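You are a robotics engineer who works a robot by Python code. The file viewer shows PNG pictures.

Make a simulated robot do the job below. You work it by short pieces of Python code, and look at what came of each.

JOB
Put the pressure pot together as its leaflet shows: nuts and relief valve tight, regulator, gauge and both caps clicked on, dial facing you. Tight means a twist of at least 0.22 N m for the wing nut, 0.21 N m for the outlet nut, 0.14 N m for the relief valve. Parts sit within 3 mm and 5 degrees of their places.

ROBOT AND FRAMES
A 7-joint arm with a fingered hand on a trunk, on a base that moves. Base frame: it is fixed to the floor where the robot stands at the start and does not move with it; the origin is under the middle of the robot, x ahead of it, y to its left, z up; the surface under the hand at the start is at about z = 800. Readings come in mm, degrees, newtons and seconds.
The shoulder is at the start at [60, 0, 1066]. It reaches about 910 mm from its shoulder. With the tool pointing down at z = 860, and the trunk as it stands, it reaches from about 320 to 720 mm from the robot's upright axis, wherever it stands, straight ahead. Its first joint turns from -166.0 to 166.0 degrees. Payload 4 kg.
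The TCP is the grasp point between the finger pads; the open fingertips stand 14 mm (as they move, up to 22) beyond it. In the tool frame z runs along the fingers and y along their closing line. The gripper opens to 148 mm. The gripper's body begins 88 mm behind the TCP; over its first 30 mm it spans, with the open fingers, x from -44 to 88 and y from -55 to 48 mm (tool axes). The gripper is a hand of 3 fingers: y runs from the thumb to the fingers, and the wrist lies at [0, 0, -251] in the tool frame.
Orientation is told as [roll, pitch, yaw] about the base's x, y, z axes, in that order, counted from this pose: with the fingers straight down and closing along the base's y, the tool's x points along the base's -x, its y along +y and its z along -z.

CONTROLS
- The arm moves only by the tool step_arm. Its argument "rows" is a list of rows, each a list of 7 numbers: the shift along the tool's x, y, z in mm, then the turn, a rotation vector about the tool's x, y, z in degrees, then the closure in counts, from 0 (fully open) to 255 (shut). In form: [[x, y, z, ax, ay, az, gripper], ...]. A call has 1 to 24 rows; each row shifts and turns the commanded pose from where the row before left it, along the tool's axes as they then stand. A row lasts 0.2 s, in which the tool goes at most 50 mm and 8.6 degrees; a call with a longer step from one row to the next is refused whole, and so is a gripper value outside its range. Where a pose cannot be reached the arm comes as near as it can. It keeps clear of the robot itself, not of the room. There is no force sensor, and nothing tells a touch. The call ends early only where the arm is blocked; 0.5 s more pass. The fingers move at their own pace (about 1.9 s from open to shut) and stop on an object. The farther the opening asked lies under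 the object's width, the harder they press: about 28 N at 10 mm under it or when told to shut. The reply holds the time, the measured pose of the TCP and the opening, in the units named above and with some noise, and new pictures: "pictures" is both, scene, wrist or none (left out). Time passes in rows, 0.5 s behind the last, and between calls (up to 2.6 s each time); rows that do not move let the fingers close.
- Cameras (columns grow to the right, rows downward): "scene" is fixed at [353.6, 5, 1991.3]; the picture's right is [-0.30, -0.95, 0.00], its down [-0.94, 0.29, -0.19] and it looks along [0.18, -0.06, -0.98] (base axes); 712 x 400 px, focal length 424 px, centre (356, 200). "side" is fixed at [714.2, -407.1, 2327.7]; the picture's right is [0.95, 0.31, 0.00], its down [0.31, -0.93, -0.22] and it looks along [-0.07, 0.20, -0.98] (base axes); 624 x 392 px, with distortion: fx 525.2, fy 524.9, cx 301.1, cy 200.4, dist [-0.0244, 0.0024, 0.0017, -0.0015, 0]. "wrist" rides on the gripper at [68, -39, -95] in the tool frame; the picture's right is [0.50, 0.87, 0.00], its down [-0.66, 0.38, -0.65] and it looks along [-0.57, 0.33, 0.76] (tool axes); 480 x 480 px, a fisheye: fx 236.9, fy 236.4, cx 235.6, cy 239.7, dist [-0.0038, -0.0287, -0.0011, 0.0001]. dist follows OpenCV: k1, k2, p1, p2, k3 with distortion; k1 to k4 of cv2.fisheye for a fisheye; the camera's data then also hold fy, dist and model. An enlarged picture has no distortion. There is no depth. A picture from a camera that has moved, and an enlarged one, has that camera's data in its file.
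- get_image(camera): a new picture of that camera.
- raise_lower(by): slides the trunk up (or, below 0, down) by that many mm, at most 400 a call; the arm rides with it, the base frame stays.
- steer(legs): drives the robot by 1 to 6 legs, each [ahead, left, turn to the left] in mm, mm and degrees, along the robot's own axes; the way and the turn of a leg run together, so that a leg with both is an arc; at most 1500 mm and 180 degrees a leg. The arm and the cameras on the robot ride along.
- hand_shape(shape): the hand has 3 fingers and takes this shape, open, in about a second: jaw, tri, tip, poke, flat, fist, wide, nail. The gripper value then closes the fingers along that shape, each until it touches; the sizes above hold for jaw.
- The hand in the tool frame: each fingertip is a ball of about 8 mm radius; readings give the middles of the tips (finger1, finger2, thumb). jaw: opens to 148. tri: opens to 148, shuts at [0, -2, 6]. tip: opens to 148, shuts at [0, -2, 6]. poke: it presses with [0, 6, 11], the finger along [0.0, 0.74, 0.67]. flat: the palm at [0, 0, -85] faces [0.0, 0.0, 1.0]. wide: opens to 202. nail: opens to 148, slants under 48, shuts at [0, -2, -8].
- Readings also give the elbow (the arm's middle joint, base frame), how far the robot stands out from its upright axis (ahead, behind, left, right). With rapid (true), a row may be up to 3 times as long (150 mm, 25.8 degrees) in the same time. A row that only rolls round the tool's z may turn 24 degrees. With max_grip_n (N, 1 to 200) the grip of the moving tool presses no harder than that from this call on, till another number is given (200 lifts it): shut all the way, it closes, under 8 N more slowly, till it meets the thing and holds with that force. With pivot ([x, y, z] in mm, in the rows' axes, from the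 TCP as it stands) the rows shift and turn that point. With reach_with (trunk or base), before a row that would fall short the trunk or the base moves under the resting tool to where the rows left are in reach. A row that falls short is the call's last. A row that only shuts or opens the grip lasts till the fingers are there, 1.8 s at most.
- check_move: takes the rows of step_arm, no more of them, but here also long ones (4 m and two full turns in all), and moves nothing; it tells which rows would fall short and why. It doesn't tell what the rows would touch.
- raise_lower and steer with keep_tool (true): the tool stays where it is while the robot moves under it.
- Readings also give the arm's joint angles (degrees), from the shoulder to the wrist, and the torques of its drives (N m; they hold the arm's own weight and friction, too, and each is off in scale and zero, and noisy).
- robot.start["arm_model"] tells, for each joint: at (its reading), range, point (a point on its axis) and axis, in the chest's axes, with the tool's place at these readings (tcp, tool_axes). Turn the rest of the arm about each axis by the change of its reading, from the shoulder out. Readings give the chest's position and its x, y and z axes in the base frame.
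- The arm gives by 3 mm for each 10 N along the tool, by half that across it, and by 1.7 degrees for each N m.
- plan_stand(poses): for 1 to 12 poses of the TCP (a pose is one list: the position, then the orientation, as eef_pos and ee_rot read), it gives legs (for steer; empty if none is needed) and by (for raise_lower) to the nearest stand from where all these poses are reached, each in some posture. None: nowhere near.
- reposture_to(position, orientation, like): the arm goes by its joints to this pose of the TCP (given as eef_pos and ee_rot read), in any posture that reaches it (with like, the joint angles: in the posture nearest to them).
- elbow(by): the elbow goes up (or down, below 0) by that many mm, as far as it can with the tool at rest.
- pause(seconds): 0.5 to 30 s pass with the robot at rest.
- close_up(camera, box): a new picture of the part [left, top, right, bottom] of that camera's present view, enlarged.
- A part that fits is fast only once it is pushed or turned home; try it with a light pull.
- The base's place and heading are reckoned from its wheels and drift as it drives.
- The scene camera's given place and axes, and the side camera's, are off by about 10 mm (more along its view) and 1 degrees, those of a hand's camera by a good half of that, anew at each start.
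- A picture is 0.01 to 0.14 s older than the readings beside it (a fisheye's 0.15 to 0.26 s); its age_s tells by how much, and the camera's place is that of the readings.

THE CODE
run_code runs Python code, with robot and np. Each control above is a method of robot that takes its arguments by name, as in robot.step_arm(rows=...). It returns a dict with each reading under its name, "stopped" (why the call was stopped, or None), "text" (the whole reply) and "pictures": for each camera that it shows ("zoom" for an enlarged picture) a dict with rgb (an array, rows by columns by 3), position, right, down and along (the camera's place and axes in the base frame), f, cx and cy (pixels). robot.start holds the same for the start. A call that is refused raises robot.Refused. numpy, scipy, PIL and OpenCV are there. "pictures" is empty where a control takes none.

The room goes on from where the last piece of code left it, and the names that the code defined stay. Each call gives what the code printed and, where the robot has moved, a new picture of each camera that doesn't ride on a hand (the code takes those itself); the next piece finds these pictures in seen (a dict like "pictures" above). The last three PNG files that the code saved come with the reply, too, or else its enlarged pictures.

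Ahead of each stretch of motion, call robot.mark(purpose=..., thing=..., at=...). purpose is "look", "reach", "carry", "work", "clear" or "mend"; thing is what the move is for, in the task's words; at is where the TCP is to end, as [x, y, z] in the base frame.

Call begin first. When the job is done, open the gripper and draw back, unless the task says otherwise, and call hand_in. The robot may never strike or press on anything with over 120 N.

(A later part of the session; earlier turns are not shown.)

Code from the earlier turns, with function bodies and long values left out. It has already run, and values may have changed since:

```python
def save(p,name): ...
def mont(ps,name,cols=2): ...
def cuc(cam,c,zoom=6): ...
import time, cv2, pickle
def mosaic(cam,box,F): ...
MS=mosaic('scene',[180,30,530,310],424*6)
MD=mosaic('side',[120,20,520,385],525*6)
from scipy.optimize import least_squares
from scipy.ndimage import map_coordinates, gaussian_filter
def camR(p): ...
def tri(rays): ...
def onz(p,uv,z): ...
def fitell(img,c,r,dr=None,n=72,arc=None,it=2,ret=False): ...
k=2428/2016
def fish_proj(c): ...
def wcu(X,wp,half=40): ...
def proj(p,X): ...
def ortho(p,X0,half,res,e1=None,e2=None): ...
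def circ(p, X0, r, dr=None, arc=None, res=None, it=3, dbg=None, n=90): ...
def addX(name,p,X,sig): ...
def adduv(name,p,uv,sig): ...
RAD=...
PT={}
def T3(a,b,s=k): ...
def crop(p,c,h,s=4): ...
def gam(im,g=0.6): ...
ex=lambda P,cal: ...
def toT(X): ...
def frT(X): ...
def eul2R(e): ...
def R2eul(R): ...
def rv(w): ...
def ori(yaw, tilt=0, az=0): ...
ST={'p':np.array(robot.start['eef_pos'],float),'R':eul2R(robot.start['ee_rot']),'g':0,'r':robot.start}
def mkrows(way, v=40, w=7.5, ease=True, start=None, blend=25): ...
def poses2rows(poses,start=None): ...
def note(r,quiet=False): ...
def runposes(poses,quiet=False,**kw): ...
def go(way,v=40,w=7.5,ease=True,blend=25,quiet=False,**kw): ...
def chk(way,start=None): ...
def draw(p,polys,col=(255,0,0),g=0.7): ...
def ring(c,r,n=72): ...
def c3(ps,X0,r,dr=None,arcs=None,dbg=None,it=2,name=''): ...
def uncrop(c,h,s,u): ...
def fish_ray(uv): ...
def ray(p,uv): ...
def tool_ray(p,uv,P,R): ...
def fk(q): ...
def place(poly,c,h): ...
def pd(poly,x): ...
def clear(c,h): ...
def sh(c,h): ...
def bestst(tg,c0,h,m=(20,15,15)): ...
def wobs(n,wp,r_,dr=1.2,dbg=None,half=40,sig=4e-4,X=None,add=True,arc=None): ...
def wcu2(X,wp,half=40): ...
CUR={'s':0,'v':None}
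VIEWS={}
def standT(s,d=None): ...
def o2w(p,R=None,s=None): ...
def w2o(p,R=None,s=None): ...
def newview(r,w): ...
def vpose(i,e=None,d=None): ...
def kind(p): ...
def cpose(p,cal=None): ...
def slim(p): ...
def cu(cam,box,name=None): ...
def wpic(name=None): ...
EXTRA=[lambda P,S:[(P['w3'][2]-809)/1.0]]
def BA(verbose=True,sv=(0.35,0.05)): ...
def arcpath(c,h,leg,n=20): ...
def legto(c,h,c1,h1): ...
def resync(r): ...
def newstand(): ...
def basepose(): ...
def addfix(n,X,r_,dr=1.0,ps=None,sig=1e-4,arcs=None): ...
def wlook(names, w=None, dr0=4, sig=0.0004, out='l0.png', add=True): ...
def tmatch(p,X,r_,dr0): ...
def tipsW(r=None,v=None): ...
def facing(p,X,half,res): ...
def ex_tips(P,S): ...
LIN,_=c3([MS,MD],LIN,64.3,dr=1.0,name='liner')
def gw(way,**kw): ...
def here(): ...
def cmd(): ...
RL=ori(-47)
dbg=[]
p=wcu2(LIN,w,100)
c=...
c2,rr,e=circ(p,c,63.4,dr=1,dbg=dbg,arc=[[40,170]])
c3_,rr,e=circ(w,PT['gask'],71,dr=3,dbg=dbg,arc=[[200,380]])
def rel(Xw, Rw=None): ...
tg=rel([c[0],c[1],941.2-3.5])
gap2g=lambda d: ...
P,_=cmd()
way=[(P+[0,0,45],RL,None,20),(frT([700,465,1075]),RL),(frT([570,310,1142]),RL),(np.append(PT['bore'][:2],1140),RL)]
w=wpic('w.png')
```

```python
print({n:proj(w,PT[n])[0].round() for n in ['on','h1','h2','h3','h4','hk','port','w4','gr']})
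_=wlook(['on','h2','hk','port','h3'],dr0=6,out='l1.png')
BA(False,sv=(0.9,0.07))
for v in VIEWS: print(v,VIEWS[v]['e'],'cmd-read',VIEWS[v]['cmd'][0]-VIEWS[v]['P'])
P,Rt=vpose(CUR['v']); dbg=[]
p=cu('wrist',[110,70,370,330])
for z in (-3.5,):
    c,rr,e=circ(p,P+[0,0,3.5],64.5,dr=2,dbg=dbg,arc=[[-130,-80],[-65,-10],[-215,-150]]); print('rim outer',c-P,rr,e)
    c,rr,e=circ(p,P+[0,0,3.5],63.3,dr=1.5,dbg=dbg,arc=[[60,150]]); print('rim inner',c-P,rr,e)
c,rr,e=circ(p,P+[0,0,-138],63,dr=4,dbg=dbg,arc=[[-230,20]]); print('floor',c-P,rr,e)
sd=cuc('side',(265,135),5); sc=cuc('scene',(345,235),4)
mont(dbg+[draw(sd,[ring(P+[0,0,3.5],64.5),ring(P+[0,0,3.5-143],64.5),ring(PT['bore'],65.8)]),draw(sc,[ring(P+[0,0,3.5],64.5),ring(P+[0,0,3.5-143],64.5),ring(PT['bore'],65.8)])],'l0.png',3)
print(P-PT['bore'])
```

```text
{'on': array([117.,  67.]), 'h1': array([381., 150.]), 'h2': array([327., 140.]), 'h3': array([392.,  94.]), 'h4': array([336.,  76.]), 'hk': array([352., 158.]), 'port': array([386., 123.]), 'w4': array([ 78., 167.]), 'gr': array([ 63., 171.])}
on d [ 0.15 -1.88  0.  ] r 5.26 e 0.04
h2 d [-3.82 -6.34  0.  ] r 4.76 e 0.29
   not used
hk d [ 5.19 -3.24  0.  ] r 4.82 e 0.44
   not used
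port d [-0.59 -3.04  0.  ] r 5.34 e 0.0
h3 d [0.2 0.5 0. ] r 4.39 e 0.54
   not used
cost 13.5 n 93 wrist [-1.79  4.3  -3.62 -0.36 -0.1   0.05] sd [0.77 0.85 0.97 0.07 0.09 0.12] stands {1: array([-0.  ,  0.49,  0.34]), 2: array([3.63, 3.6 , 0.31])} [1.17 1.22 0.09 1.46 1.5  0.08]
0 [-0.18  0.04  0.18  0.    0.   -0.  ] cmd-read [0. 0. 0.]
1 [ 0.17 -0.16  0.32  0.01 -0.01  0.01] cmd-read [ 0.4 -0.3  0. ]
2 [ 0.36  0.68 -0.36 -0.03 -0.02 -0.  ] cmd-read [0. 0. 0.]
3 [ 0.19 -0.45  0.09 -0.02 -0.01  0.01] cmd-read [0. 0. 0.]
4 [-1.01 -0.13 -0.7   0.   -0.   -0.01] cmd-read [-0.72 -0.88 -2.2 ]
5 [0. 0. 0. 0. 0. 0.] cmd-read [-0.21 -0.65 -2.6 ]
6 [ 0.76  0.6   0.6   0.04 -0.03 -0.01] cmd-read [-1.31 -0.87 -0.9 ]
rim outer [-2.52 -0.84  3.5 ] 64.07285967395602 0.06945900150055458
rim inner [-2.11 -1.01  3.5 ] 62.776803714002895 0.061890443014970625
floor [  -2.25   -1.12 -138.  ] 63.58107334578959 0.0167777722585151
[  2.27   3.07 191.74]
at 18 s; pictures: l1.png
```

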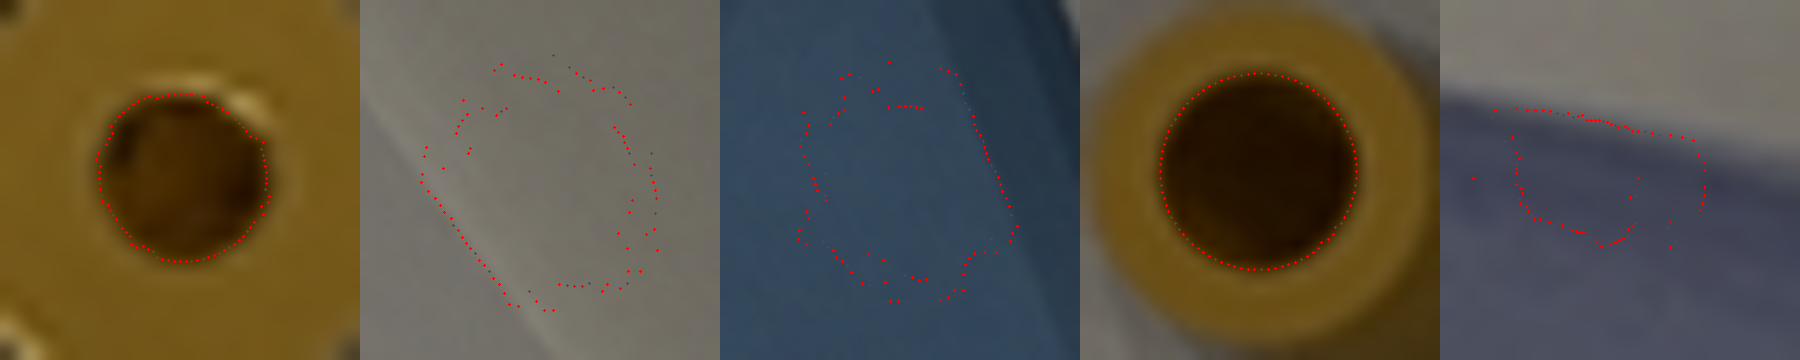

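View /workdir/runs/start0/l0.png

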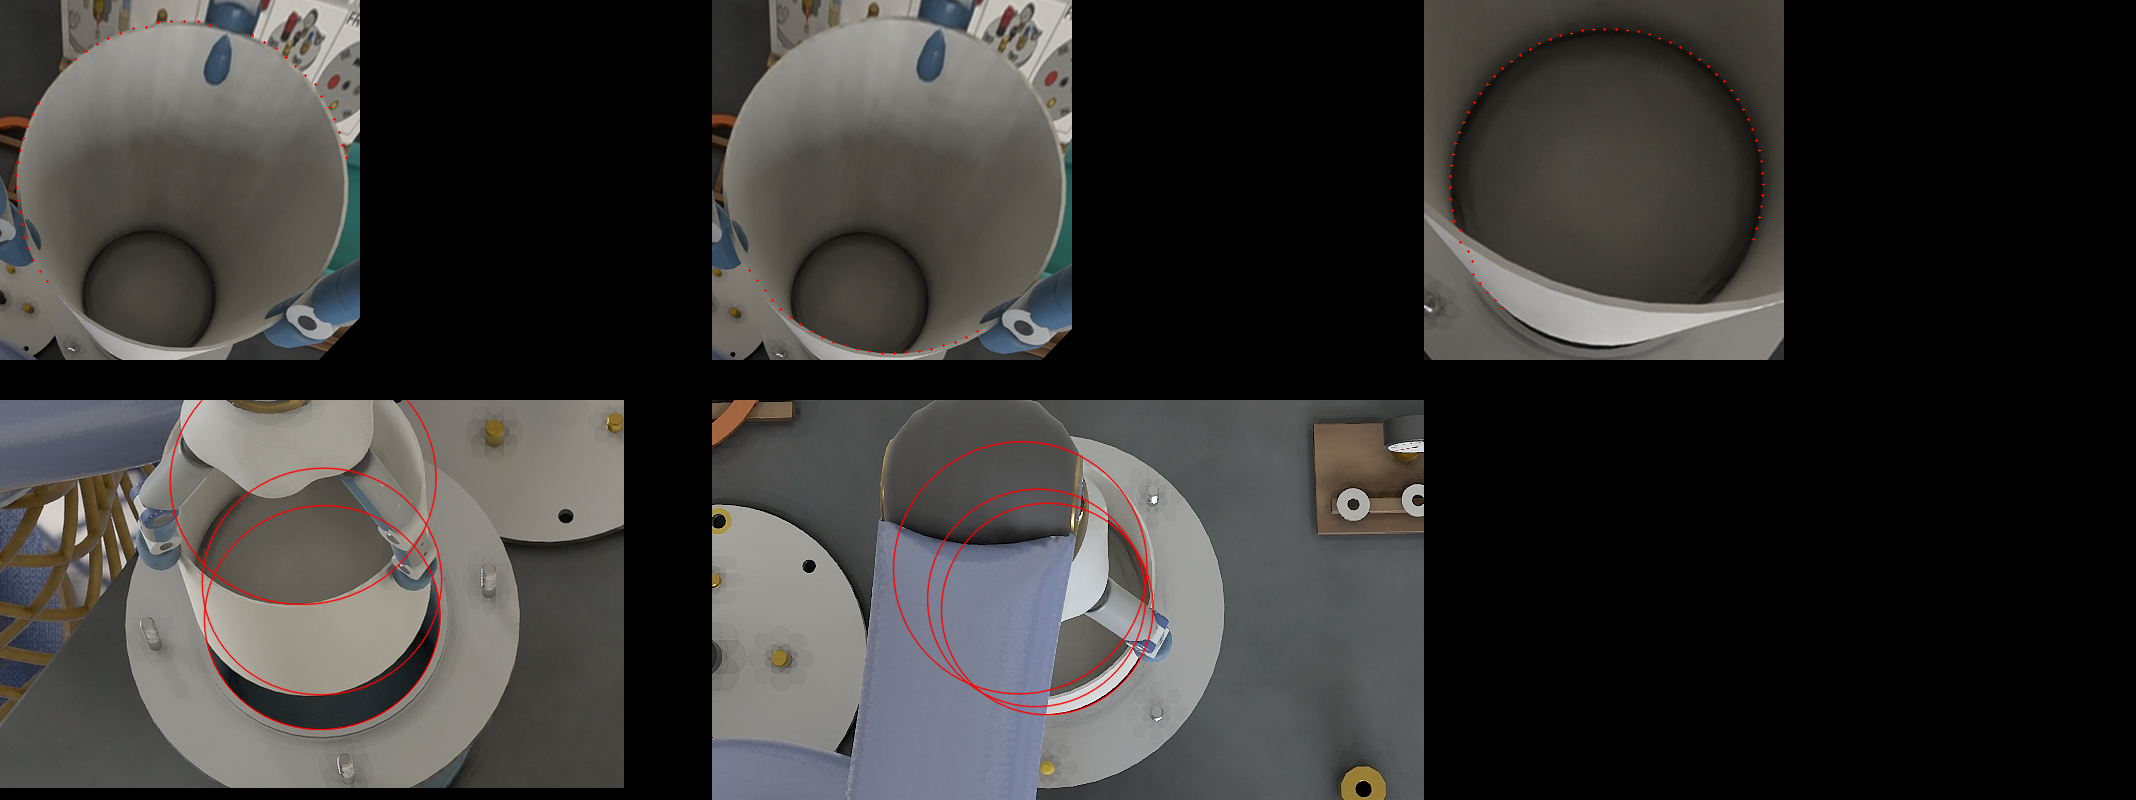

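```python
def edgepts(p,X0,r,arc,dr,res=None,n=120,sign=0):
    o,R=cpose(p); res=res or max(0.05,0.6*np.linalg.norm(np.array(X0)-o)/p['f'])
    th=np.radians(np.concatenate([np.linspace(a,b,max(5,int(n*(b-a)/360))) for a,b in np.atleast_2d(arc)])); s=np.arange(-dr,dr+1e-6,res/3)
    U=np.stack([-np.sin(th),-np.cos(th),0*th],1); Gp=np.array(X0)+U[:,None]*(r+s)[None,:,None]
    uv=proj(p,Gp.reshape(-1,3)).reshape(len(th),len(s),2); f=gaussian_filter(np.asarray(p['rgb']).astype(float),(.6,.6,0))
    Pp=np.stack([map_coordinates(f[...,j],[uv[...,1],uv[...,0]],order=1) for j in range(3)],-1); g=np.gradient(gaussian_filter(Pp,(0,2,0)),axis=1)
    Gm=np.linalg.norm(g,axis=2) if sign==0 else sign*g.sum(2)
    i=Gm.argmax(1); return uv[np.arange(len(th)),i]
def fitc(obs,X0,r,fixr=True,fixz=False):
    # obs: list of (picture, uv array, dz, dr)
    rs=[(cpose(p)[0],np.array([ray(p,u)[1] for u in uv]),dz,d_) for p,uv,dz,d_ in obs]
    def res(q):
        z=X0[2] if fixz else q[2]; rr=r if fixr else q[3]
        return np.concatenate([np.linalg.norm((o+D*((z+dz-o[2])/D[:,2])[:,None])[:,:2]-q[:2],axis=1)-rr-d_ for o,D,dz,d_ in rs]+[[1e-3*(q[2]-X0[2]),1e-3*(q[3]-r)]])
    s=least_squares(res,list(X0)+[r],loss='cauchy',f_scale=0.2); return s.x[:3],s.x[3],float(np.median(abs(s.fun)))
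def dots(p,uvs,g=0.8):
    im=gam(p['rgb'],g).copy()
    for uv in uvs:
        for t in uv: cv2.circle(im,(int(round(t[0])),int(round(t[1]))),1,(255,0,0),-1)
    return im
Xb=P+[-4,0,3.5-143]; Xt=P+[-3,0,3.5]
e1=edgepts(sd,Xb,64.4,[-75,65],4,sign=-1); e2=edgepts(sd,Xt,63.3,[-20,50],3,sign=1); e3=edgepts(sc,Xb,64.4,[55,95],4,sign=-1); e4=edgepts(sc,Xt,63.3,[55,90],3,sign=1); e5=edgepts(sc,Xt,64.4,[-30,25],3,sign=-1)
print('bottom',fitc([(sd,e1,0,0)],Xb,64.4,fixz=True),fitc([(sd,e1,0,0),(sc,e3,0,0)],Xb,64.4))
print('top',fitc([(sd,e2,0,-1.1),(sc,e4,0,-1.1),(sc,e5,0,0)],Xt,64.4)); print(P,PT['bore'])
mont([dots(sd,[e1,e2]),dots(sc,[e3,e4,e5])],'l0.png',2)
```

```text
bottom (array([ 470.8 ,   19.36, 1002.  ]), np.float64(64.4), 0.08487651895725179) (array([ 470.86,   19.23, 1002.48]), np.float64(64.4), 0.0756629614674722)
top (array([ 471.88,   19.35, 1144.68]), np.float64(64.4), 0.1283980400730791)
[ 476.35   21.93 1141.5 ] [474.08  18.86 949.76]
at 18 s; pictures: l0.png
```

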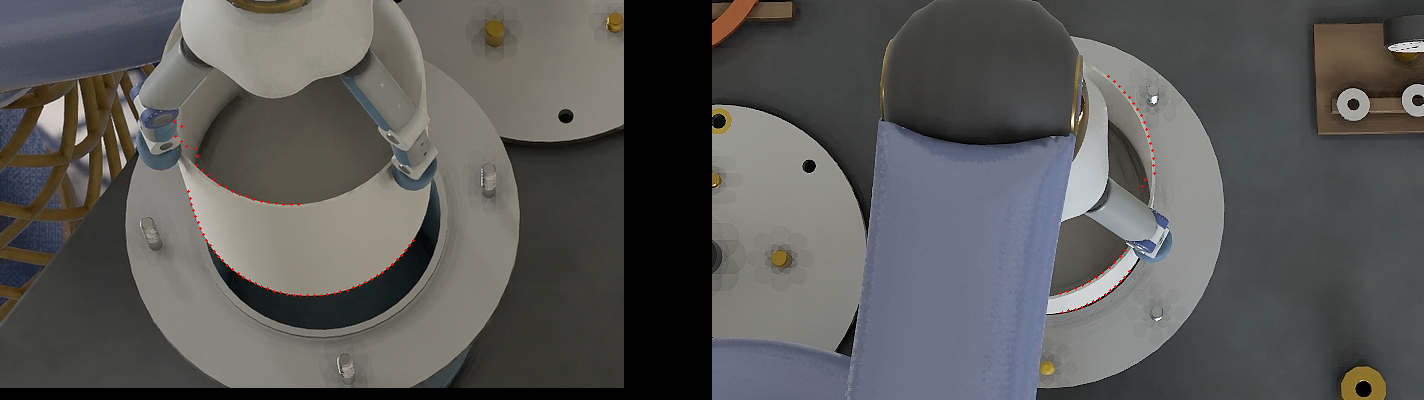

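```python
Xb_,_,_=fitc([(sd,e1,0,0),(sc,e3,0,0)],Xb,64.4); Xt_,_,_=fitc([(sd,e2,0,-1.1),(sc,e4,0,-1.1),(sc,e5,0,0)],Xt,64.4)
cf=circ(p,P+[0,0,-137],63.3,dr=3,arc=[[-200,20]])[0]
et=[edgepts(p,P+[-2.3,-1,3.5],64.4,[[-150,-85],[-55,-10],[-200,-160]],1.5),edgepts(p,P+[-2.3,-1,3.5],63.3,[[60,150]],1.2,sign=1)]
ct=fitc([(p,et[0],0,0),(p,et[1],0,-1.1)],P+[0,0,3.5],64.4); print(ct[0]-P,ct[2])
PT['lt6']=Xt_; PT['lb6']=Xb_+[0,0,2]
for q_ in (sd,sc): addX('lt6',q_,Xt_,2e-4); addX('lb6',q_,Xb_+[0,0,2],2e-4)
addX('lt6',p,ct[0],1.5e-3); addX('lb6',p,cf,1.5e-3)
d=PT['bore']-Xb_; print(d)
go([(ST['p']+[d[0]-0.2,d[1],-20],None),(ST['p']+[d[0]-0.2,d[1],-46],None)],v=20)
BA(False,sv=(0.9,0.07))
for v in VIEWS: print(v,VIEWS[v]['e'],'cmd-read',VIEWS[v]['cmd'][0]-VIEWS[v]['P'])
sd=cuc('side',(265,140),5); sc=cuc('scene',(345,235),4)
Xt=PT['bore']+[0.8,0,149]; Xb=PT['bore']+[0,0,6.5]
e1=edgepts(sd,Xb,64.4,[-40,40],2,sign=-1); e2=edgepts(sd,Xt,63.3,[-20,50],3,sign=1); e4=edgepts(sc,Xt,63.3,[55,90],3,sign=1); e5=edgepts(sc,Xt,64.4,[-30,25],3,sign=-1)
print('bottom',fitc([(sd,e1,0,0)],Xb,64.4,fixz=True),'top',fitc([(sd,e2,0,-1.1),(sc,e4,0,-1.1),(sc,e5,0,0)],Xt,64.4),PT['bore'])
mont([dots(sd,[e1,e2]),dots(sc,[e4,e5])],'l0.png',2)
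```

```text
[-1.53 -1.06  2.7 ] 0.21320145757805165
[  3.22  -0.37 -52.72]
t 19.8 pos [472.7, 14.4, 1094.4] rot [0.0, -0.2, -47.3] err [-0.01 -0.97  0.4 ] [-0.15 -0.14  0.  ] gap 126.4 q [7.8, -25.7, -58.3, 133.4, -24.6, 63.0, -66.7] tau [0.84, 0.94, 3.18, -6.49, -0.1, 0.13, 0.0] chest [259.6, 198.1, 1151.5]  
cost 23.4 n 99 wrist [-2.71  4.38 -3.42 -0.35 -0.02  0.21] sd [0.73 0.84 0.96 0.07 0.09 0.11] stands {1: array([ 0.26, -0.52,  0.33]), 2: array([2.48, 2.18, 0.3 ])} [1.16 1.18 0.09 1.46 1.37 0.08]
0 [-0.37  0.2   0.33 -0.03  0.02  0.  ] cmd-read [0. 0. 0.]
1 [ 0.12 -0.05  0.31 -0.03  0.01  0.01] cmd-read [ 0.4 -0.3  0. ]
2 [-0.04  0.84 -0.31 -0.03 -0.03  0.  ] cmd-read [0. 0. 0.]
3 [ 0.8  -0.07 -0.13 -0.02 -0.04 -0.  ] cmd-read [0. 0. 0.]
4 [-0.9   0.07 -0.58  0.    0.   -0.  ] cmd-read [-0.72 -0.88 -2.2 ]
5 [0. 0. 0. 0. 0. 0.] cmd-read [-0.21 -0.65 -2.6 ]
6 [ 0.08 -0.    0.52  0.12 -0.15 -0.01] cmd-read [-1.31 -0.87 -0.9 ]
bottom (array([473.35,  16.76, 957.1 ]), np.float64(64.4), 0.03940482234607856) top (array([ 475.  ,   16.75, 1099.49]), np.float64(64.4), 0.09135926683229623) [473.65  18.08 950.6 ]
at 20 s; pictures: scene, side, l0.png
```

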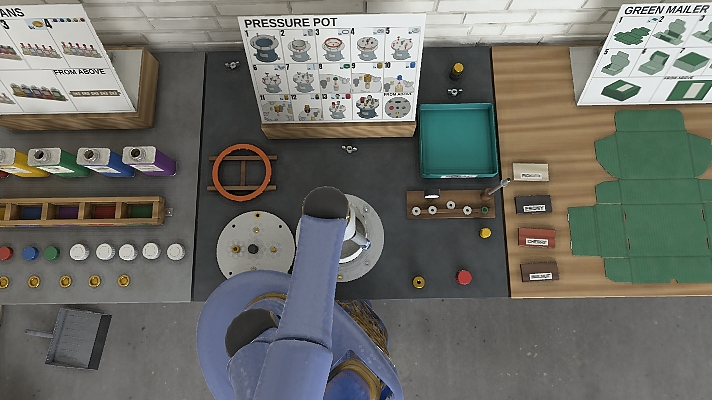

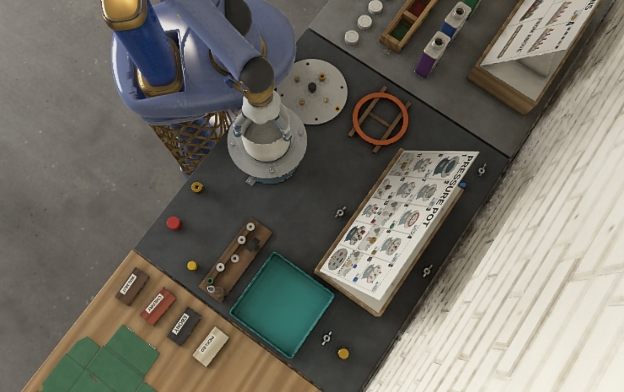

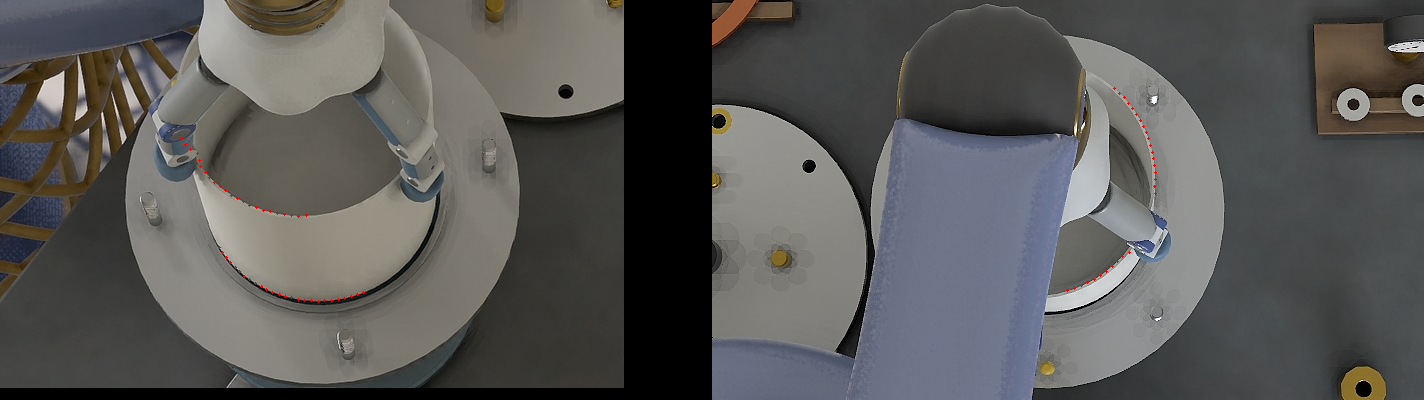

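```python
p0=ST['p'].copy()
go([(p0+[0.1,1.3,-2],None,None,4),(p0+[0.1,1.3,-14],None,None,6),(p0+[-0.4,1.3,-60],None,None,15)],v=15,blend=2)
sd=cuc('side',(265,140),5); sc=cuc('scene',(345,235),4); Xt=PT['bore']+[0.8,0,89]
e2=edgepts(sd,Xt,63.3,[-20,50],3,sign=1); e4=edgepts(sc,Xt,63.3,[55,90],3,sign=1); e5=edgepts(sc,Xt,64.4,[-30,25],3,sign=-1)
print('top',fitc([(sd,e2,0,-1.1),(sc,e4,0,-1.1),(sc,e5,0,0)],Xt,64.4),PT['bore'],ST['r']['fingertips'])
mont([dots(sd,[e2]),dots(sc,[e4,e5])],'l0.png',2)
```

```text
t 21.6 pos [473.1, 17.2, 1035.3] rot [0.0, -0.1, -47.3] err [0.79 0.53 1.3 ] [-0.07 -0.07  0.  ] gap 126.4 q [-0.4, -19.2, -71.9, 139.9, -24.6, 49.0, -68.8] tau [0.55, 1.05, 2.44, -5.72, -0.1, 0.01, 0.01] chest [259.9, 198.2, 1151.7]  
top (array([ 474.59,   19.02, 1039.17]), np.float64(64.4), 0.07128017162106426) [473.65  18.08 950.6 ] [[59.9, 33.4, 7.3], [-59.4, 32.6, 8.5], [0.1, -70.6, 7.2]]
at 22 s; pictures: scene, side, l0.png
```

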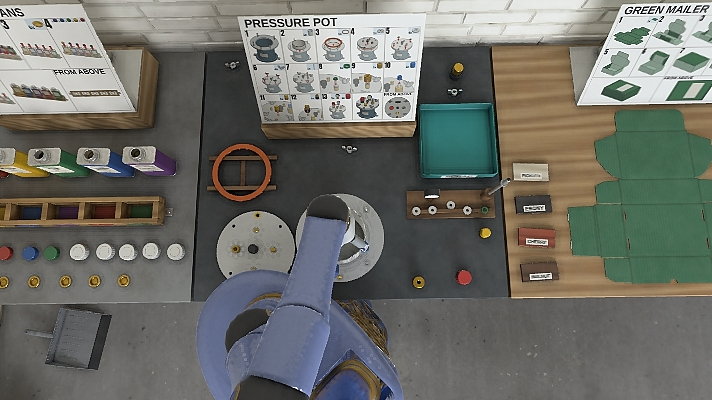

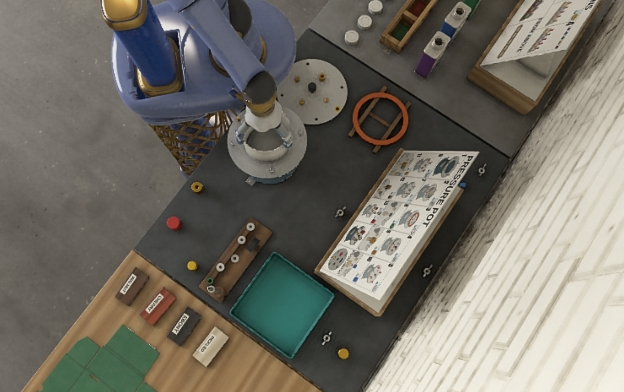

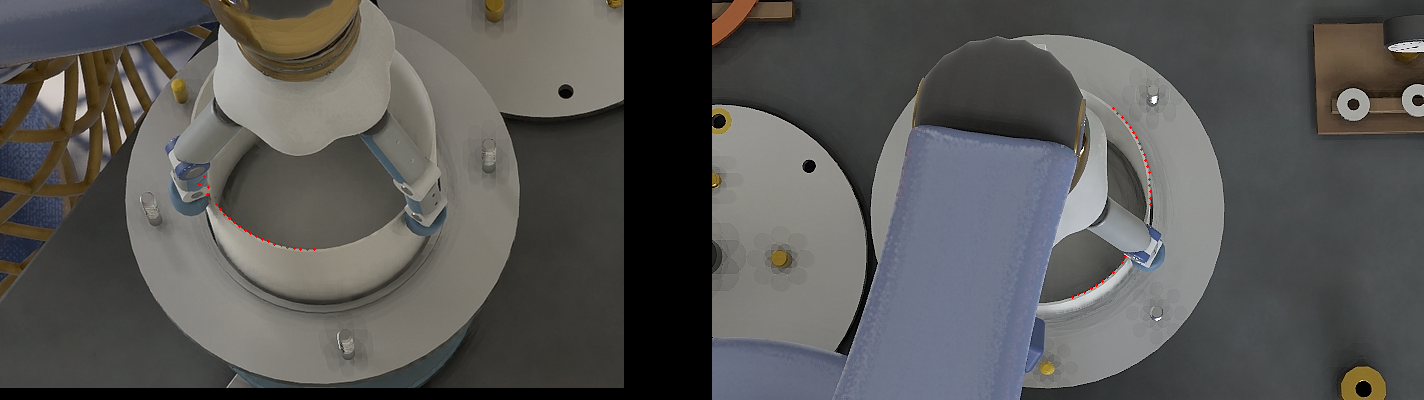

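```python
p0=ST['p'].copy()
print(chk([(p0+[-.6,-.6,-68],None)]))
go([(p0+[-.6,-.6,-68],None)],v=18)
robot.mark(purpose='clear',thing='liner',at=[float(x) for x in ST['p']+[0,0,60]])
go([(None,None,gap2g(138))],ease=False)
w=wpic('w.png'); print(ST['r']['fingertips'])
```

```text
every row is in reach
fingertips at the last pose, as now bent (base frame): [[456.0, 83.0, 960.0], [536.0, -5.0, 959.0], [420.0, -32.0, 960.0]]
t 22.9 pos [473.6, 15.9, 968.1] rot [0.1, -0.2, -47.3] err [ 1.89 -0.17  2.1 ] [-0.08 -0.21  0.  ] gap 126.4 q [-32.8, -17.7, -108.0, 144.3, -31.1, 34.0, -64.4] tau [0.5, 4.37, 2.08, -4.48, 0.07, -0.11, -0.04] chest [259.6, 198.2, 1151.8]  
t 24.4 pos [473.4, 15.8, 968.0] rot [0.0, -0.2, -47.3] err [ 1.69 -0.27  2.  ] [-0.15 -0.14  0.  ] gap 138.0 q [-32.8, -17.6, -108.0, 144.3, -31.2, 34.0, -64.3] tau [0.31, 4.06, 1.88, -4.4, -0.01, 0.03, 0.0] chest [259.6, 198.1, 1151.7]  
[[65.6, 37.3, 7.3], [-66.4, 36.9, 6.0], [-0.2, -77.6, 5.5]]
at 24 s; pictures: scene, side, w.png
```

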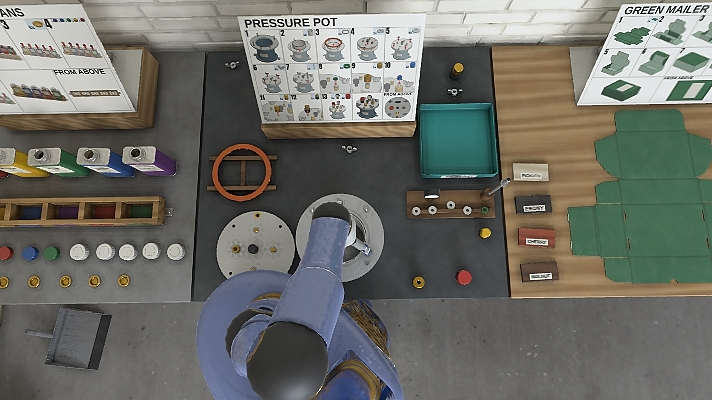

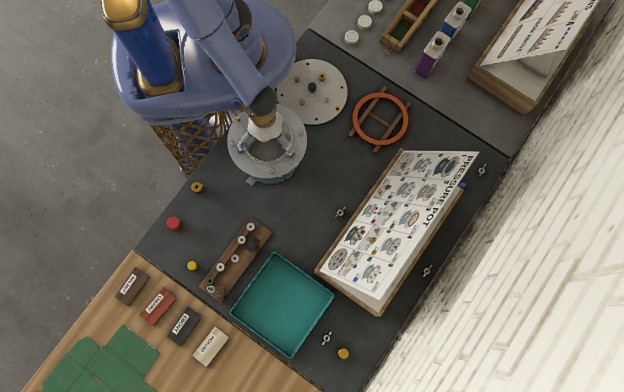

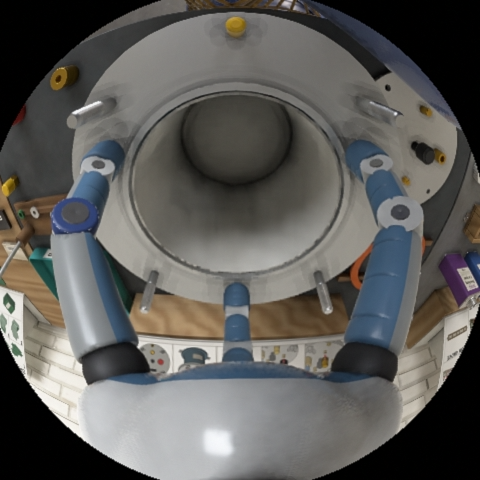

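```python
for n,r_ in [('flange',109.9),('bore',65.9),('gask',71)]: c3([MS,MD],PT[n],r_,dr=1.2,name=n)
c3([MS,MD],PT['bore'],70,dr=1.2,name='lip'); c3([MS,MD],PT['gask'],85,dr=1.2,name='gask out')
B0=PT['bore']
STUD={}
for n,(a,b) in {'sBL':(1,1),'sBR':(1,-1),'sFL':(-1,1),'sFR':(-1,-1)}.items():
    X=B0+frT([66.5*a,66.5*b,33.5]); STUD[n]=X
ims=[];SZ={}
for n,X in STUD.items():
    p=wcu2(X-[0,0,15],w); SZ[n]=p; ims.append(draw(p,[ring(X,3.2),ring(X-[0,0,36.5],4)],g=0.8))
p=wcu2(B0+frT([-98,0,15]),w); ims.append(p['rgb']); SZ['key']=p
pb=cu('wrist',[100,50,380,330]); ims.append(draw(pb,[ring(B0,66),ring(B0,70)],g=0.8))
mont(ims,'l0.png',3)
```

```text
flange [473.63  18.12 947.4 ] T [447.6  155.91 947.4 ] r [(np.float64(109.99), np.float64(0.07)), (np.float64(110.07), np.float64(0.08))] miss [0.01 0.01]
bore [473.67  18.09 950.59] T [447.64 155.9  950.59] r [(np.float64(65.91), np.float64(0.07)), (np.float64(65.98), np.float64(0.07))] miss [0.01 0.01]
gask [756.2  234.64 813.68] T [654.45 445.64 813.68] r [(np.float64(71.12), np.float64(0.08)), (np.float64(71.21), np.float64(0.09))] miss [0. 0.]
lip [473.65  18.12 950.58] T [447.62 155.92 950.58] r [(np.float64(69.96), np.float64(0.06)), (np.float64(70.02), np.float64(0.08))] miss [0.01 0.01]
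gask out [756.15 234.64 813.65] T [654.4  445.62 813.65] r [(np.float64(85.06), np.float64(0.08)), (np.float64(85.13), np.float64(0.08))] miss [0.01 0.01]
at 24 s; pictures: l0.png
```

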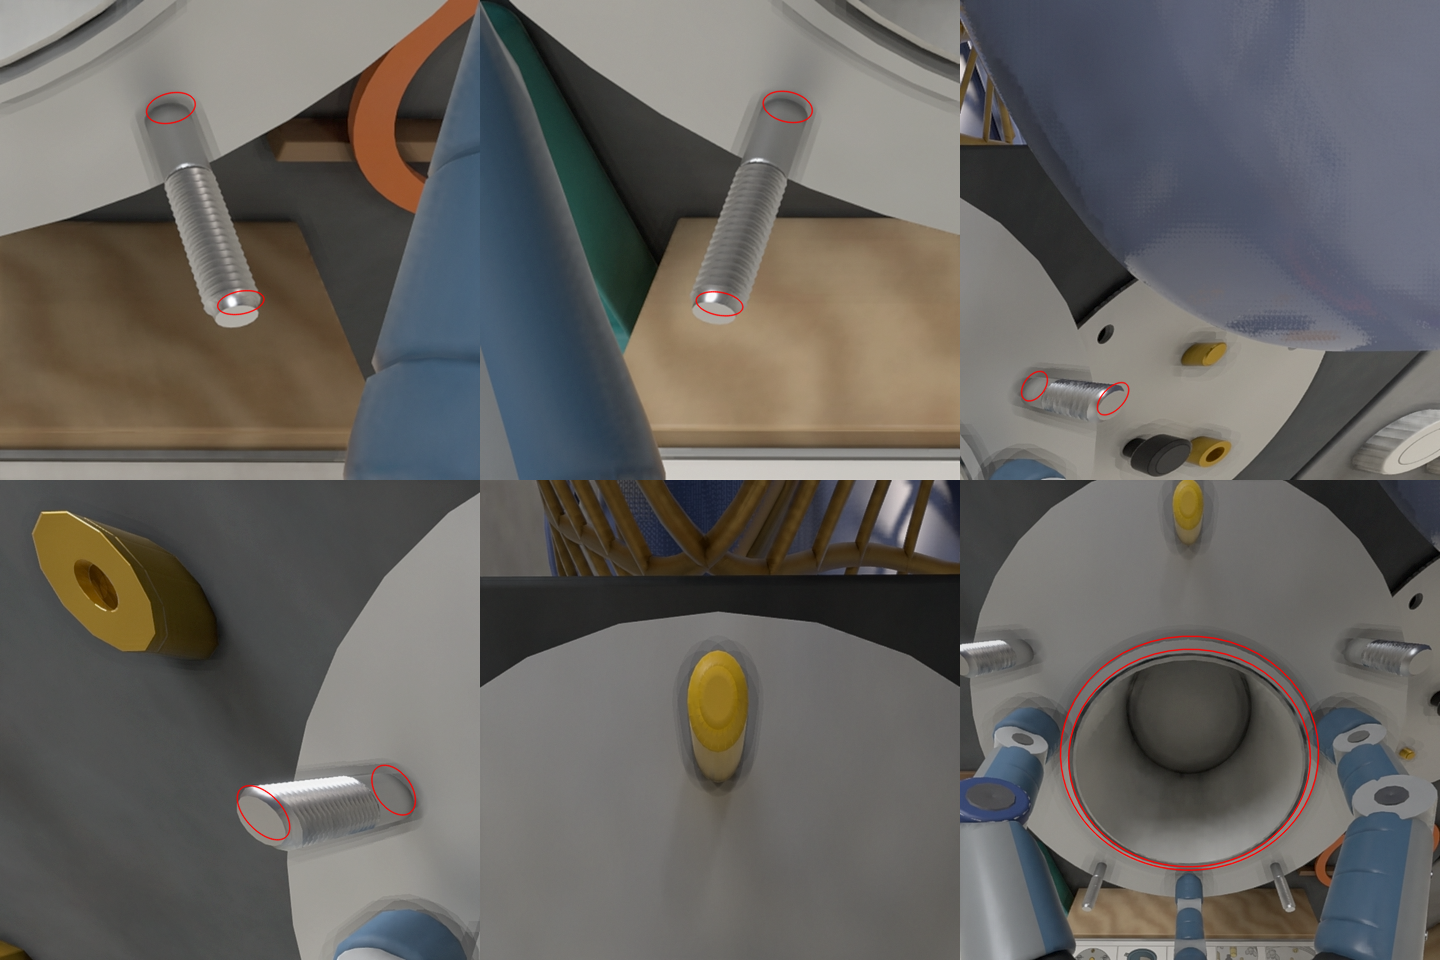

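```python
dbg=[]
for n,ca,ua,cb,ub,uw in [('sBL',(792,1075),(168,164),(908,568),(187,129),(237,316)),('sBR',(1117,1070),(182,164),(765,757),(175,149),(235,314)),('sFL',(790,1403),(167,181),(712,435),(177,130),(152,404)),('sFR',(1123,1400),(183,173),(567,621),(170,137),(262,339))]:
    adduv(n,MS,uncrop(ca,45,4,ua),3e-4); adduv(n,MD,uncrop(np.array(cb)*k,45,4,ub),3e-4); PT[n]=STUD[n]; RAD[n]=3.0
    c,rr,e=circ(SZ[n],onz(SZ[n],uw,STUD[n][2]),3.0,dr=0.45,dbg=dbg,res=0.05); print(n,c-STUD[n],rr,e); addX(n,SZ[n],c,6e-4)
PT['key']=B0+frT([-98,0,17]); adduv('key',MS,uncrop((958,1481),45,4,(180,184)),3e-4); adduv('key',MD,uncrop(np.array((597,503))*k,45,4,(172,150)),3e-4)
c,rr,e=circ(SZ['key'],onz(SZ['key'],(238,220),PT['key'][2]),2.2,dr=0.45,dbg=dbg,res=0.05); print('key',c-PT['key'],rr,e); addX('key',SZ['key'],c,8e-4); RAD['key']=2.2
c,rr,e=circ(pb,B0,65.95,dr=1.0,dbg=dbg,arc=[[-10,150]]); print('bore',c-B0,rr,e)
mont(dbg,'l0.png',3)
_=wlook(['on','h4','port'],dr0=4,out='l1.png')
SQ=['sBL','sBR','sFR','sFL']
def ex_studs(P,S):
    c=P['bore']; D=np.array([P[n]-c for n in SQ]); out=[]
    for i in range(4): out+=list((rv([0,0,-90])@D[i]-D[(i+1)%4])/0.1)
    out.append((np.linalg.norm(D[:,:2],axis=1).mean()-np.linalg.norm(P['h1']-P['h4'])/4-np.linalg.norm(P['h2']-P['h3'])/4)/0.05)
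    out.append((np.linalg.norm(P['h1']-P['h4'])+np.linalg.norm(P['h2']-P['h3'])-376)/0.15)
    return out
print(np.linalg.norm(PT['h1']-PT['h4']),np.linalg.norm(PT['h2']-PT['h3']))
EXTRA.append(ex_studs); BA(False,sv=(1.0,0.1))
for v in VIEWS: print(v,VIEWS[v]['e'],'cmd-read',VIEWS[v]['cmd'][0]-VIEWS[v]['P'])
for n in SQ+['key','bore','flange','h1','n2','w3']: print(n,PT[n],toT(PT[n]-PT['bore']))
```

```text
sBL [ 3.76 -0.65  0.  ] 3.0432933057207125 0.014485077493279874
sBR [ 1.97 -2.19  0.  ] 2.9867903747871503 0.024998504465934525
sFL [1.43 0.14 0.  ] 3.0058790417020704 0.023460739855688396
sFR [ 0.63 -1.21  0.  ] 2.9902771509497246 0.01290689345562317
key [ 0.88 -0.53  0.  ] 2.4943532407766664 0.013092569364285113
bore [ 1.05 -0.86  0.  ] 66.05187825603292 0.013393728864531019
on d [ 1.94 -0.12  0.  ] r 5.27 e 0.02
h4 d [ 1.73 -0.02  0.  ] r 4.67 e 0.0
port d [2.39 1.22 0.  ] r 5.31 e 0.01
188.17218155995906 188.37843398721162
cost 25.7 n 117 wrist [-1.93  4.5  -3.18 -0.36 -0.08  0.08] sd [0.72 0.84 0.95 0.06 0.09 0.1 ] stands {1: array([-0.77, -0.16,  0.34]), 2: array([1.12, 2.43, 0.28])} [1.08 1.24 0.13 1.17 1.3  0.09]
0 [-0.43  0.51  0.4  -0.01  0.    0.  ] cmd-read [0. 0. 0.]
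1 [-0.02  0.3   0.26  0.   -0.    0.01] cmd-read [ 0.4 -0.3  0. ]
2 [ 0.21  0.55 -0.4  -0.04 -0.03 -0.  ] cmd-read [0. 0. 0.]
3 [ 1.14 -0.04 -0.09 -0.02 -0.06  0.01] cmd-read [0. 0. 0.]
4 [-0.89 -0.09 -0.4   0.01  0.01 -0.01] cmd-read [-0.72 -0.88 -2.2 ]
5 [0. 0. 0. 0. 0. 0.] cmd-read [-0.21 -0.65 -2.6 ]
6 [ 0.24 -0.26  0.65  0.19 -0.29  0.  ] cmd-read [-1.31 -0.87 -0.9 ]
7 [-0.42  0.39 -0.23 -0.04  0.14 -0.01] cmd-read [-1.69  0.27 -2.  ]
sBL [556.22  62.38 984.92] [66.61 66.36 33.66]
sBR [517.08 -64.69 984.91] [ 66.36 -66.6   33.65]
sFR [390.02 -25.55 984.91] [-66.59 -66.36  33.65]
sFL [429.14 101.52 984.91] [-66.36  66.6   33.65]
key [379.53  47.26 968.02] [-97.92   0.2   16.77]
bore [473.11  18.42 951.26] [0. 0. 0.]
flange [473.13  18.35 948.31] [ 0.04 -0.06 -2.95]
h1 [612.09 299.13 805.85] [  50.76  309.09 -145.41]
n2 [1091.42  173.81  809.36] [ 545.78  329.52 -141.9 ]
w3 [ 478.36 -307.4   806.6 ] [ 100.36 -310.02 -144.66]
at 24 s; pictures: l0.png, l1.png
```

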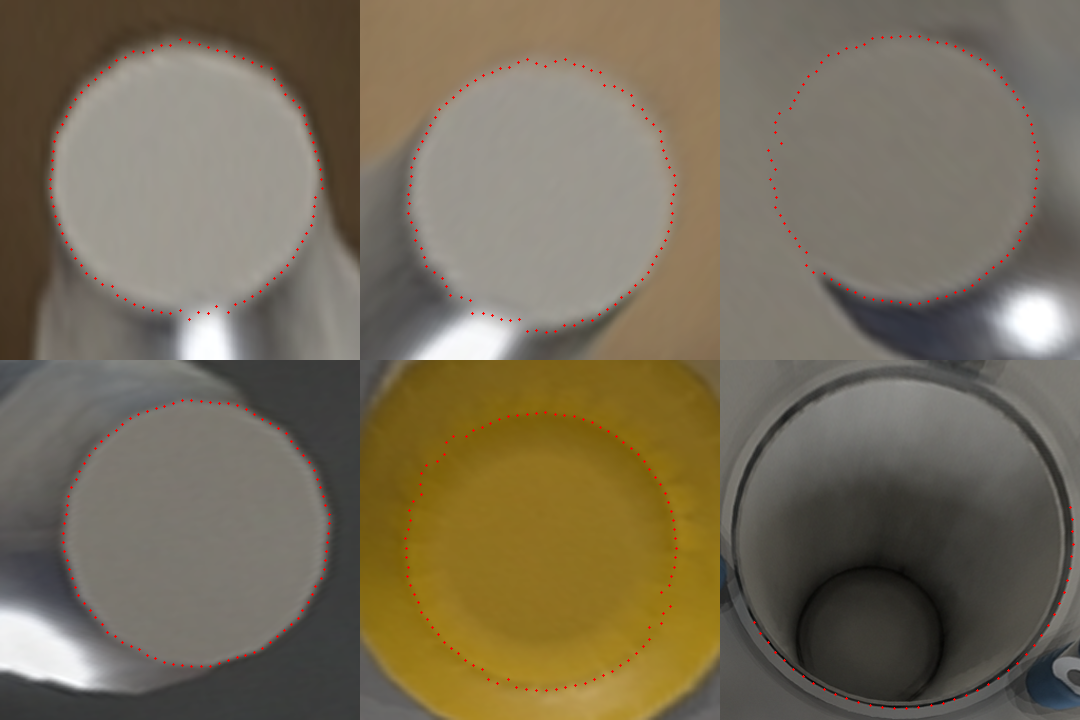

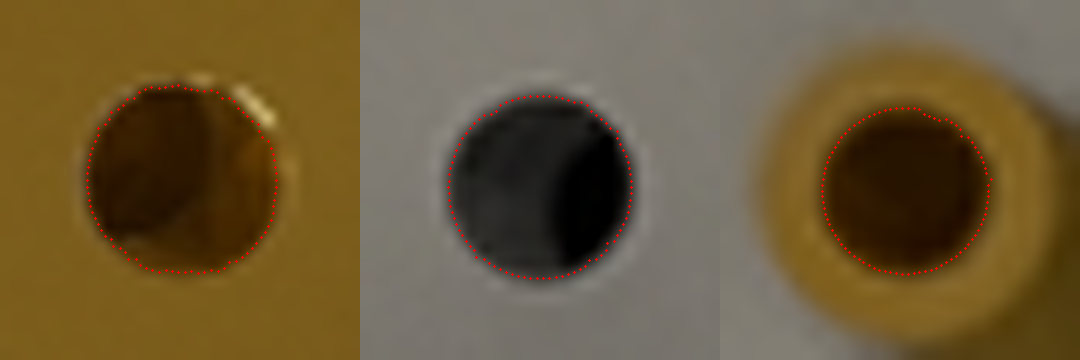

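```python
GK=PT['gask'].copy()
robot.mark(purpose='reach',thing='gasket',at=[float(x) for x in w2o(GK)])
P,_=cmd(); RG=ori(-17)
way=[(P+[0,0,50],RL,0,25),(frT([580,320,1020]),ori(-30)),(np.append(GK[:2],890),RG)]
print(gw(way+[(GK,RG)],check=True))
gw(way)
r=robot.hand_shape(shape='wide'); ST['g']=0; note(r); print(r['fingertips'])
w=wpic('w.png')
```

```text
every row is in reach
fingertips at the last pose, as now bent (base frame): [[702.0, 285.0, 809.0], [828.0, 246.0, 810.0], [732.0, 157.0, 810.0]]
t 27.7 pos [753.2, 231.6, 890.5] rot [-0.1, 0.2, -17.3] err [-1.12  1.68  0.5 ] [-0.04  0.22 -0.01] gap 146.5 q [-114.4, -51.4, -129.1, 109.1, -54.6, 48.1, -29.4] tau [0.66, 11.62, 5.44, -3.55, 0.0, 0.02, -0.01] chest [259.8, 198.2, 1151.3]  
t 28.6 pos [753.2, 231.2, 890.8] rot [0.0, 0.1, -17.3] err [-1.12  1.28  0.8 ] [ 0.03  0.1  -0.02] gap 201.2 q [-114.3, -51.3, -129.0, 109.3, -54.7, 47.8, -29.3] tau [0.42, 11.72, 5.28, -3.88, 0.02, 0.01, -0.04] chest [259.8, 198.2, 1151.3]  
[[95.4, 54.3, -10.9], [-93.3, 53.8, -10.9], [0.0, -108.7, -12.6]]
at 29 s; pictures: scene, side, w.png
```

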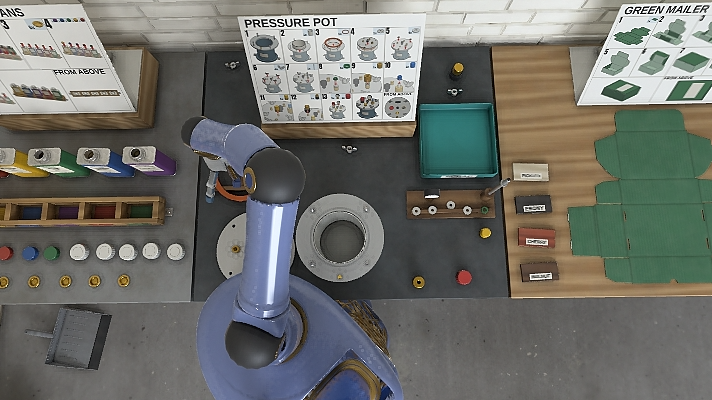

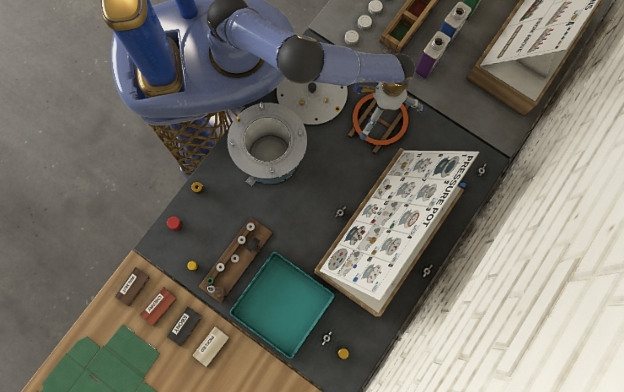

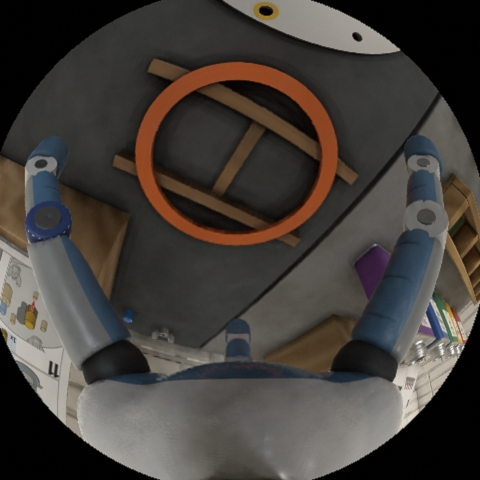

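```python
p=cu('wrist',[120,45,360,285])
def ringfit(p,X,ro,ri,dbg=None,dr=2.5):
    # top face of a flat ring: outer edge on the far side, inner edge on the near side are silhouettes; both edges are used
    eo=edgepts(p,X,ro,[0,360],dr); ei=edgepts(p,X,ri,[0,360],dr); X1,_,e=fitc([(p,eo,0,0),(p,ei,0,ri-ro)],X,ro)
    o,_=cpose(p); az=np.degrees(np.arctan2(-(X1-o)[0],-(X1-o)[1]))
    eo=edgepts(p,X1,ro,[az-105,az+105],1.0); ei=edgepts(p,X1,ri,[az+125,az+235],1.0)
    X2,_,e=fitc([(p,eo,0,0),(p,ei,0,ri-ro)],X1,ro)
    if dbg is not None: dbg.append(dots(p,[eo,ei]))
    return X2,e
dbg=[]; X,e=ringfit(p,GK,85.0,71.1,dbg); print(X-GK,e); GKw=X
_=wlook(['hk','h1'],dr0=4,out='l1.png'); addX('gask',p,X,4e-4)
pz=cu('wrist',[105,285,185,365]); PZ1=pz
mont(dbg+[gam(pz['rgb'],0.6)],'l0.png',2)
```

```text
[-0.32  0.15 -0.79] 0.07605665962000074
hk d [-0.29 -0.19  0.  ] r 5.39 e 0.08
h1 d [-0.51 -0.46  0.  ] r 4.74 e 0.02
at 29 s; pictures: l1.png, l0.png
```

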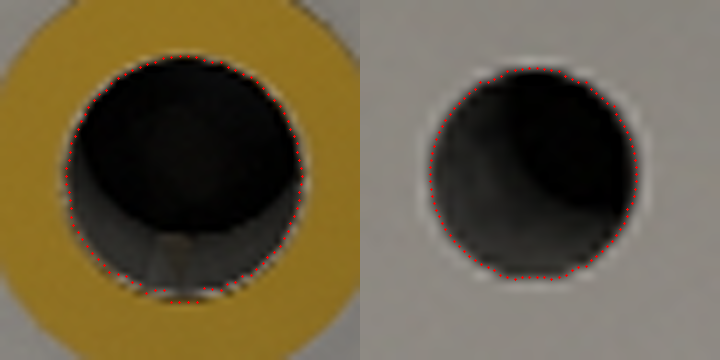

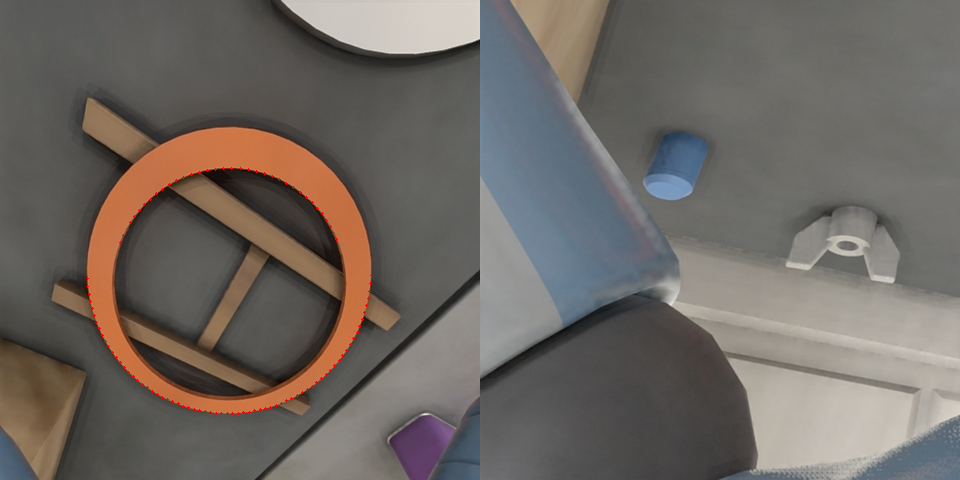

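```python
tg=rel(GKw); print(tg)
go([(tg+[0,0,12],None,255*(1-182/202))],v=25); print(ST['r']['fingertips'])
```

```text
[755.13 228.8  813.08]
t 29.8 pos [755.1, 230.5, 827.1] rot [0.0, 0.1, -17.3] err [-0.03  1.7   2.02] [ 0.03  0.1  -0.02] gap 182.8 q [-114.7, -61.9, -130.0, 107.6, -67.5, 46.9, -22.0] tau [0.34, 12.8, 5.76, -2.44, -0.08, -0.05, 0.02] chest [259.9, 197.6, 1150.2]  
[[84.4, 47.9, -3.3], [-83.1, 47.7, -4.7], [-0.4, -98.7, -5.7]]
at 30 s; pictures: scene, side
```

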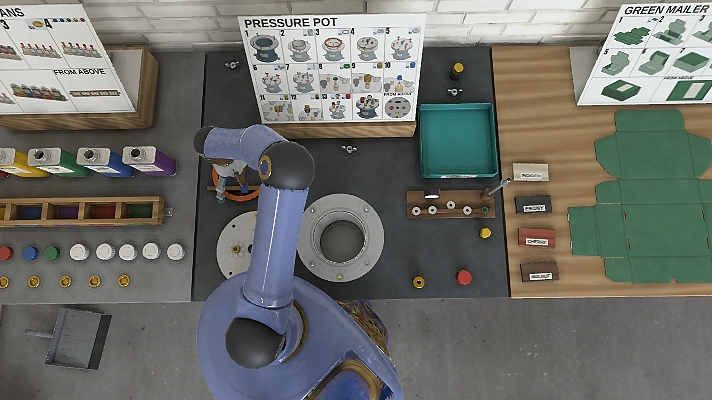

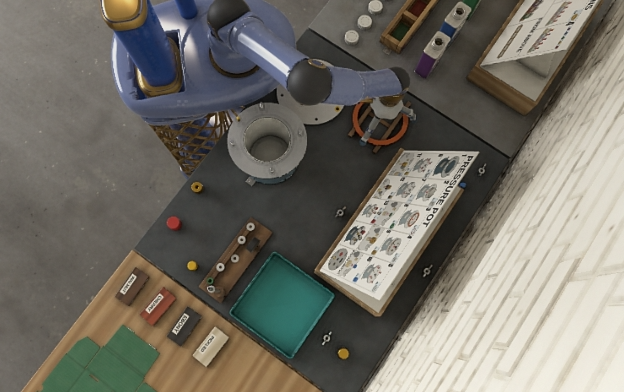

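```python
w=wpic(); dbg=[]; X,e=ringfit(w,GK,85.0,71.1,dbg); P,_=vpose(CUR['v']); print(X-GK,e,X-P)
tg=rel(X+[0,0,-2.5]); print(tg-ST['p'])
go([(tg,None)],v=10)
go([(None,None,255)],ease=False,max_grip_n=10); print(ST['r']['fingertips'])
w=wpic('w.png'); X,e=ringfit(w,GK,85.0,71.1,dbg); P,_=vpose(CUR['v']); print(X-GK,e,X-P)
```

```text
[ 0.28  0.06 -1.31] 0.12585753760757257 [ -0.5   -0.52 -13.74]
[ -0.5   -0.52 -16.24]
t 30.9 pos [754.3, 227.5, 810.8] rot [0.0, 0.1, -17.3] err [-0.33 -0.78  1.96] [ 0.03  0.1  -0.02] gap 181.4 q [-115.5, -63.7, -131.6, 107.1, -69.5, 45.6, -20.8] tau [0.41, 12.91, 5.97, -2.96, 0.07, 0.09, -0.05] chest [259.9, 197.7, 1150.2]  
t 32.0 pos [755.9, 229.8, 810.8] rot [0.0, 0.1, -17.3] err [1.27 1.52 1.96] [ 0.03  0.1  -0.02] gap 172.0 q [-115.5, -63.6, -131.5, 107.1, -69.4, 45.6, -20.9] tau [1.27, 11.75, 5.05, -2.51, 0.07, 0.48, -0.02] chest [259.9, 197.8, 1150.2]  
[[80.5, 46.5, -0.8], [-79.1, 44.5, 0.3], [-0.1, -91.6, -0.2]]
[ 1.31  0.53 -0.25] 0.11416328493890404 [-0.26  0.64  3.62]
at 32 s; pictures: scene, side, w.png
```

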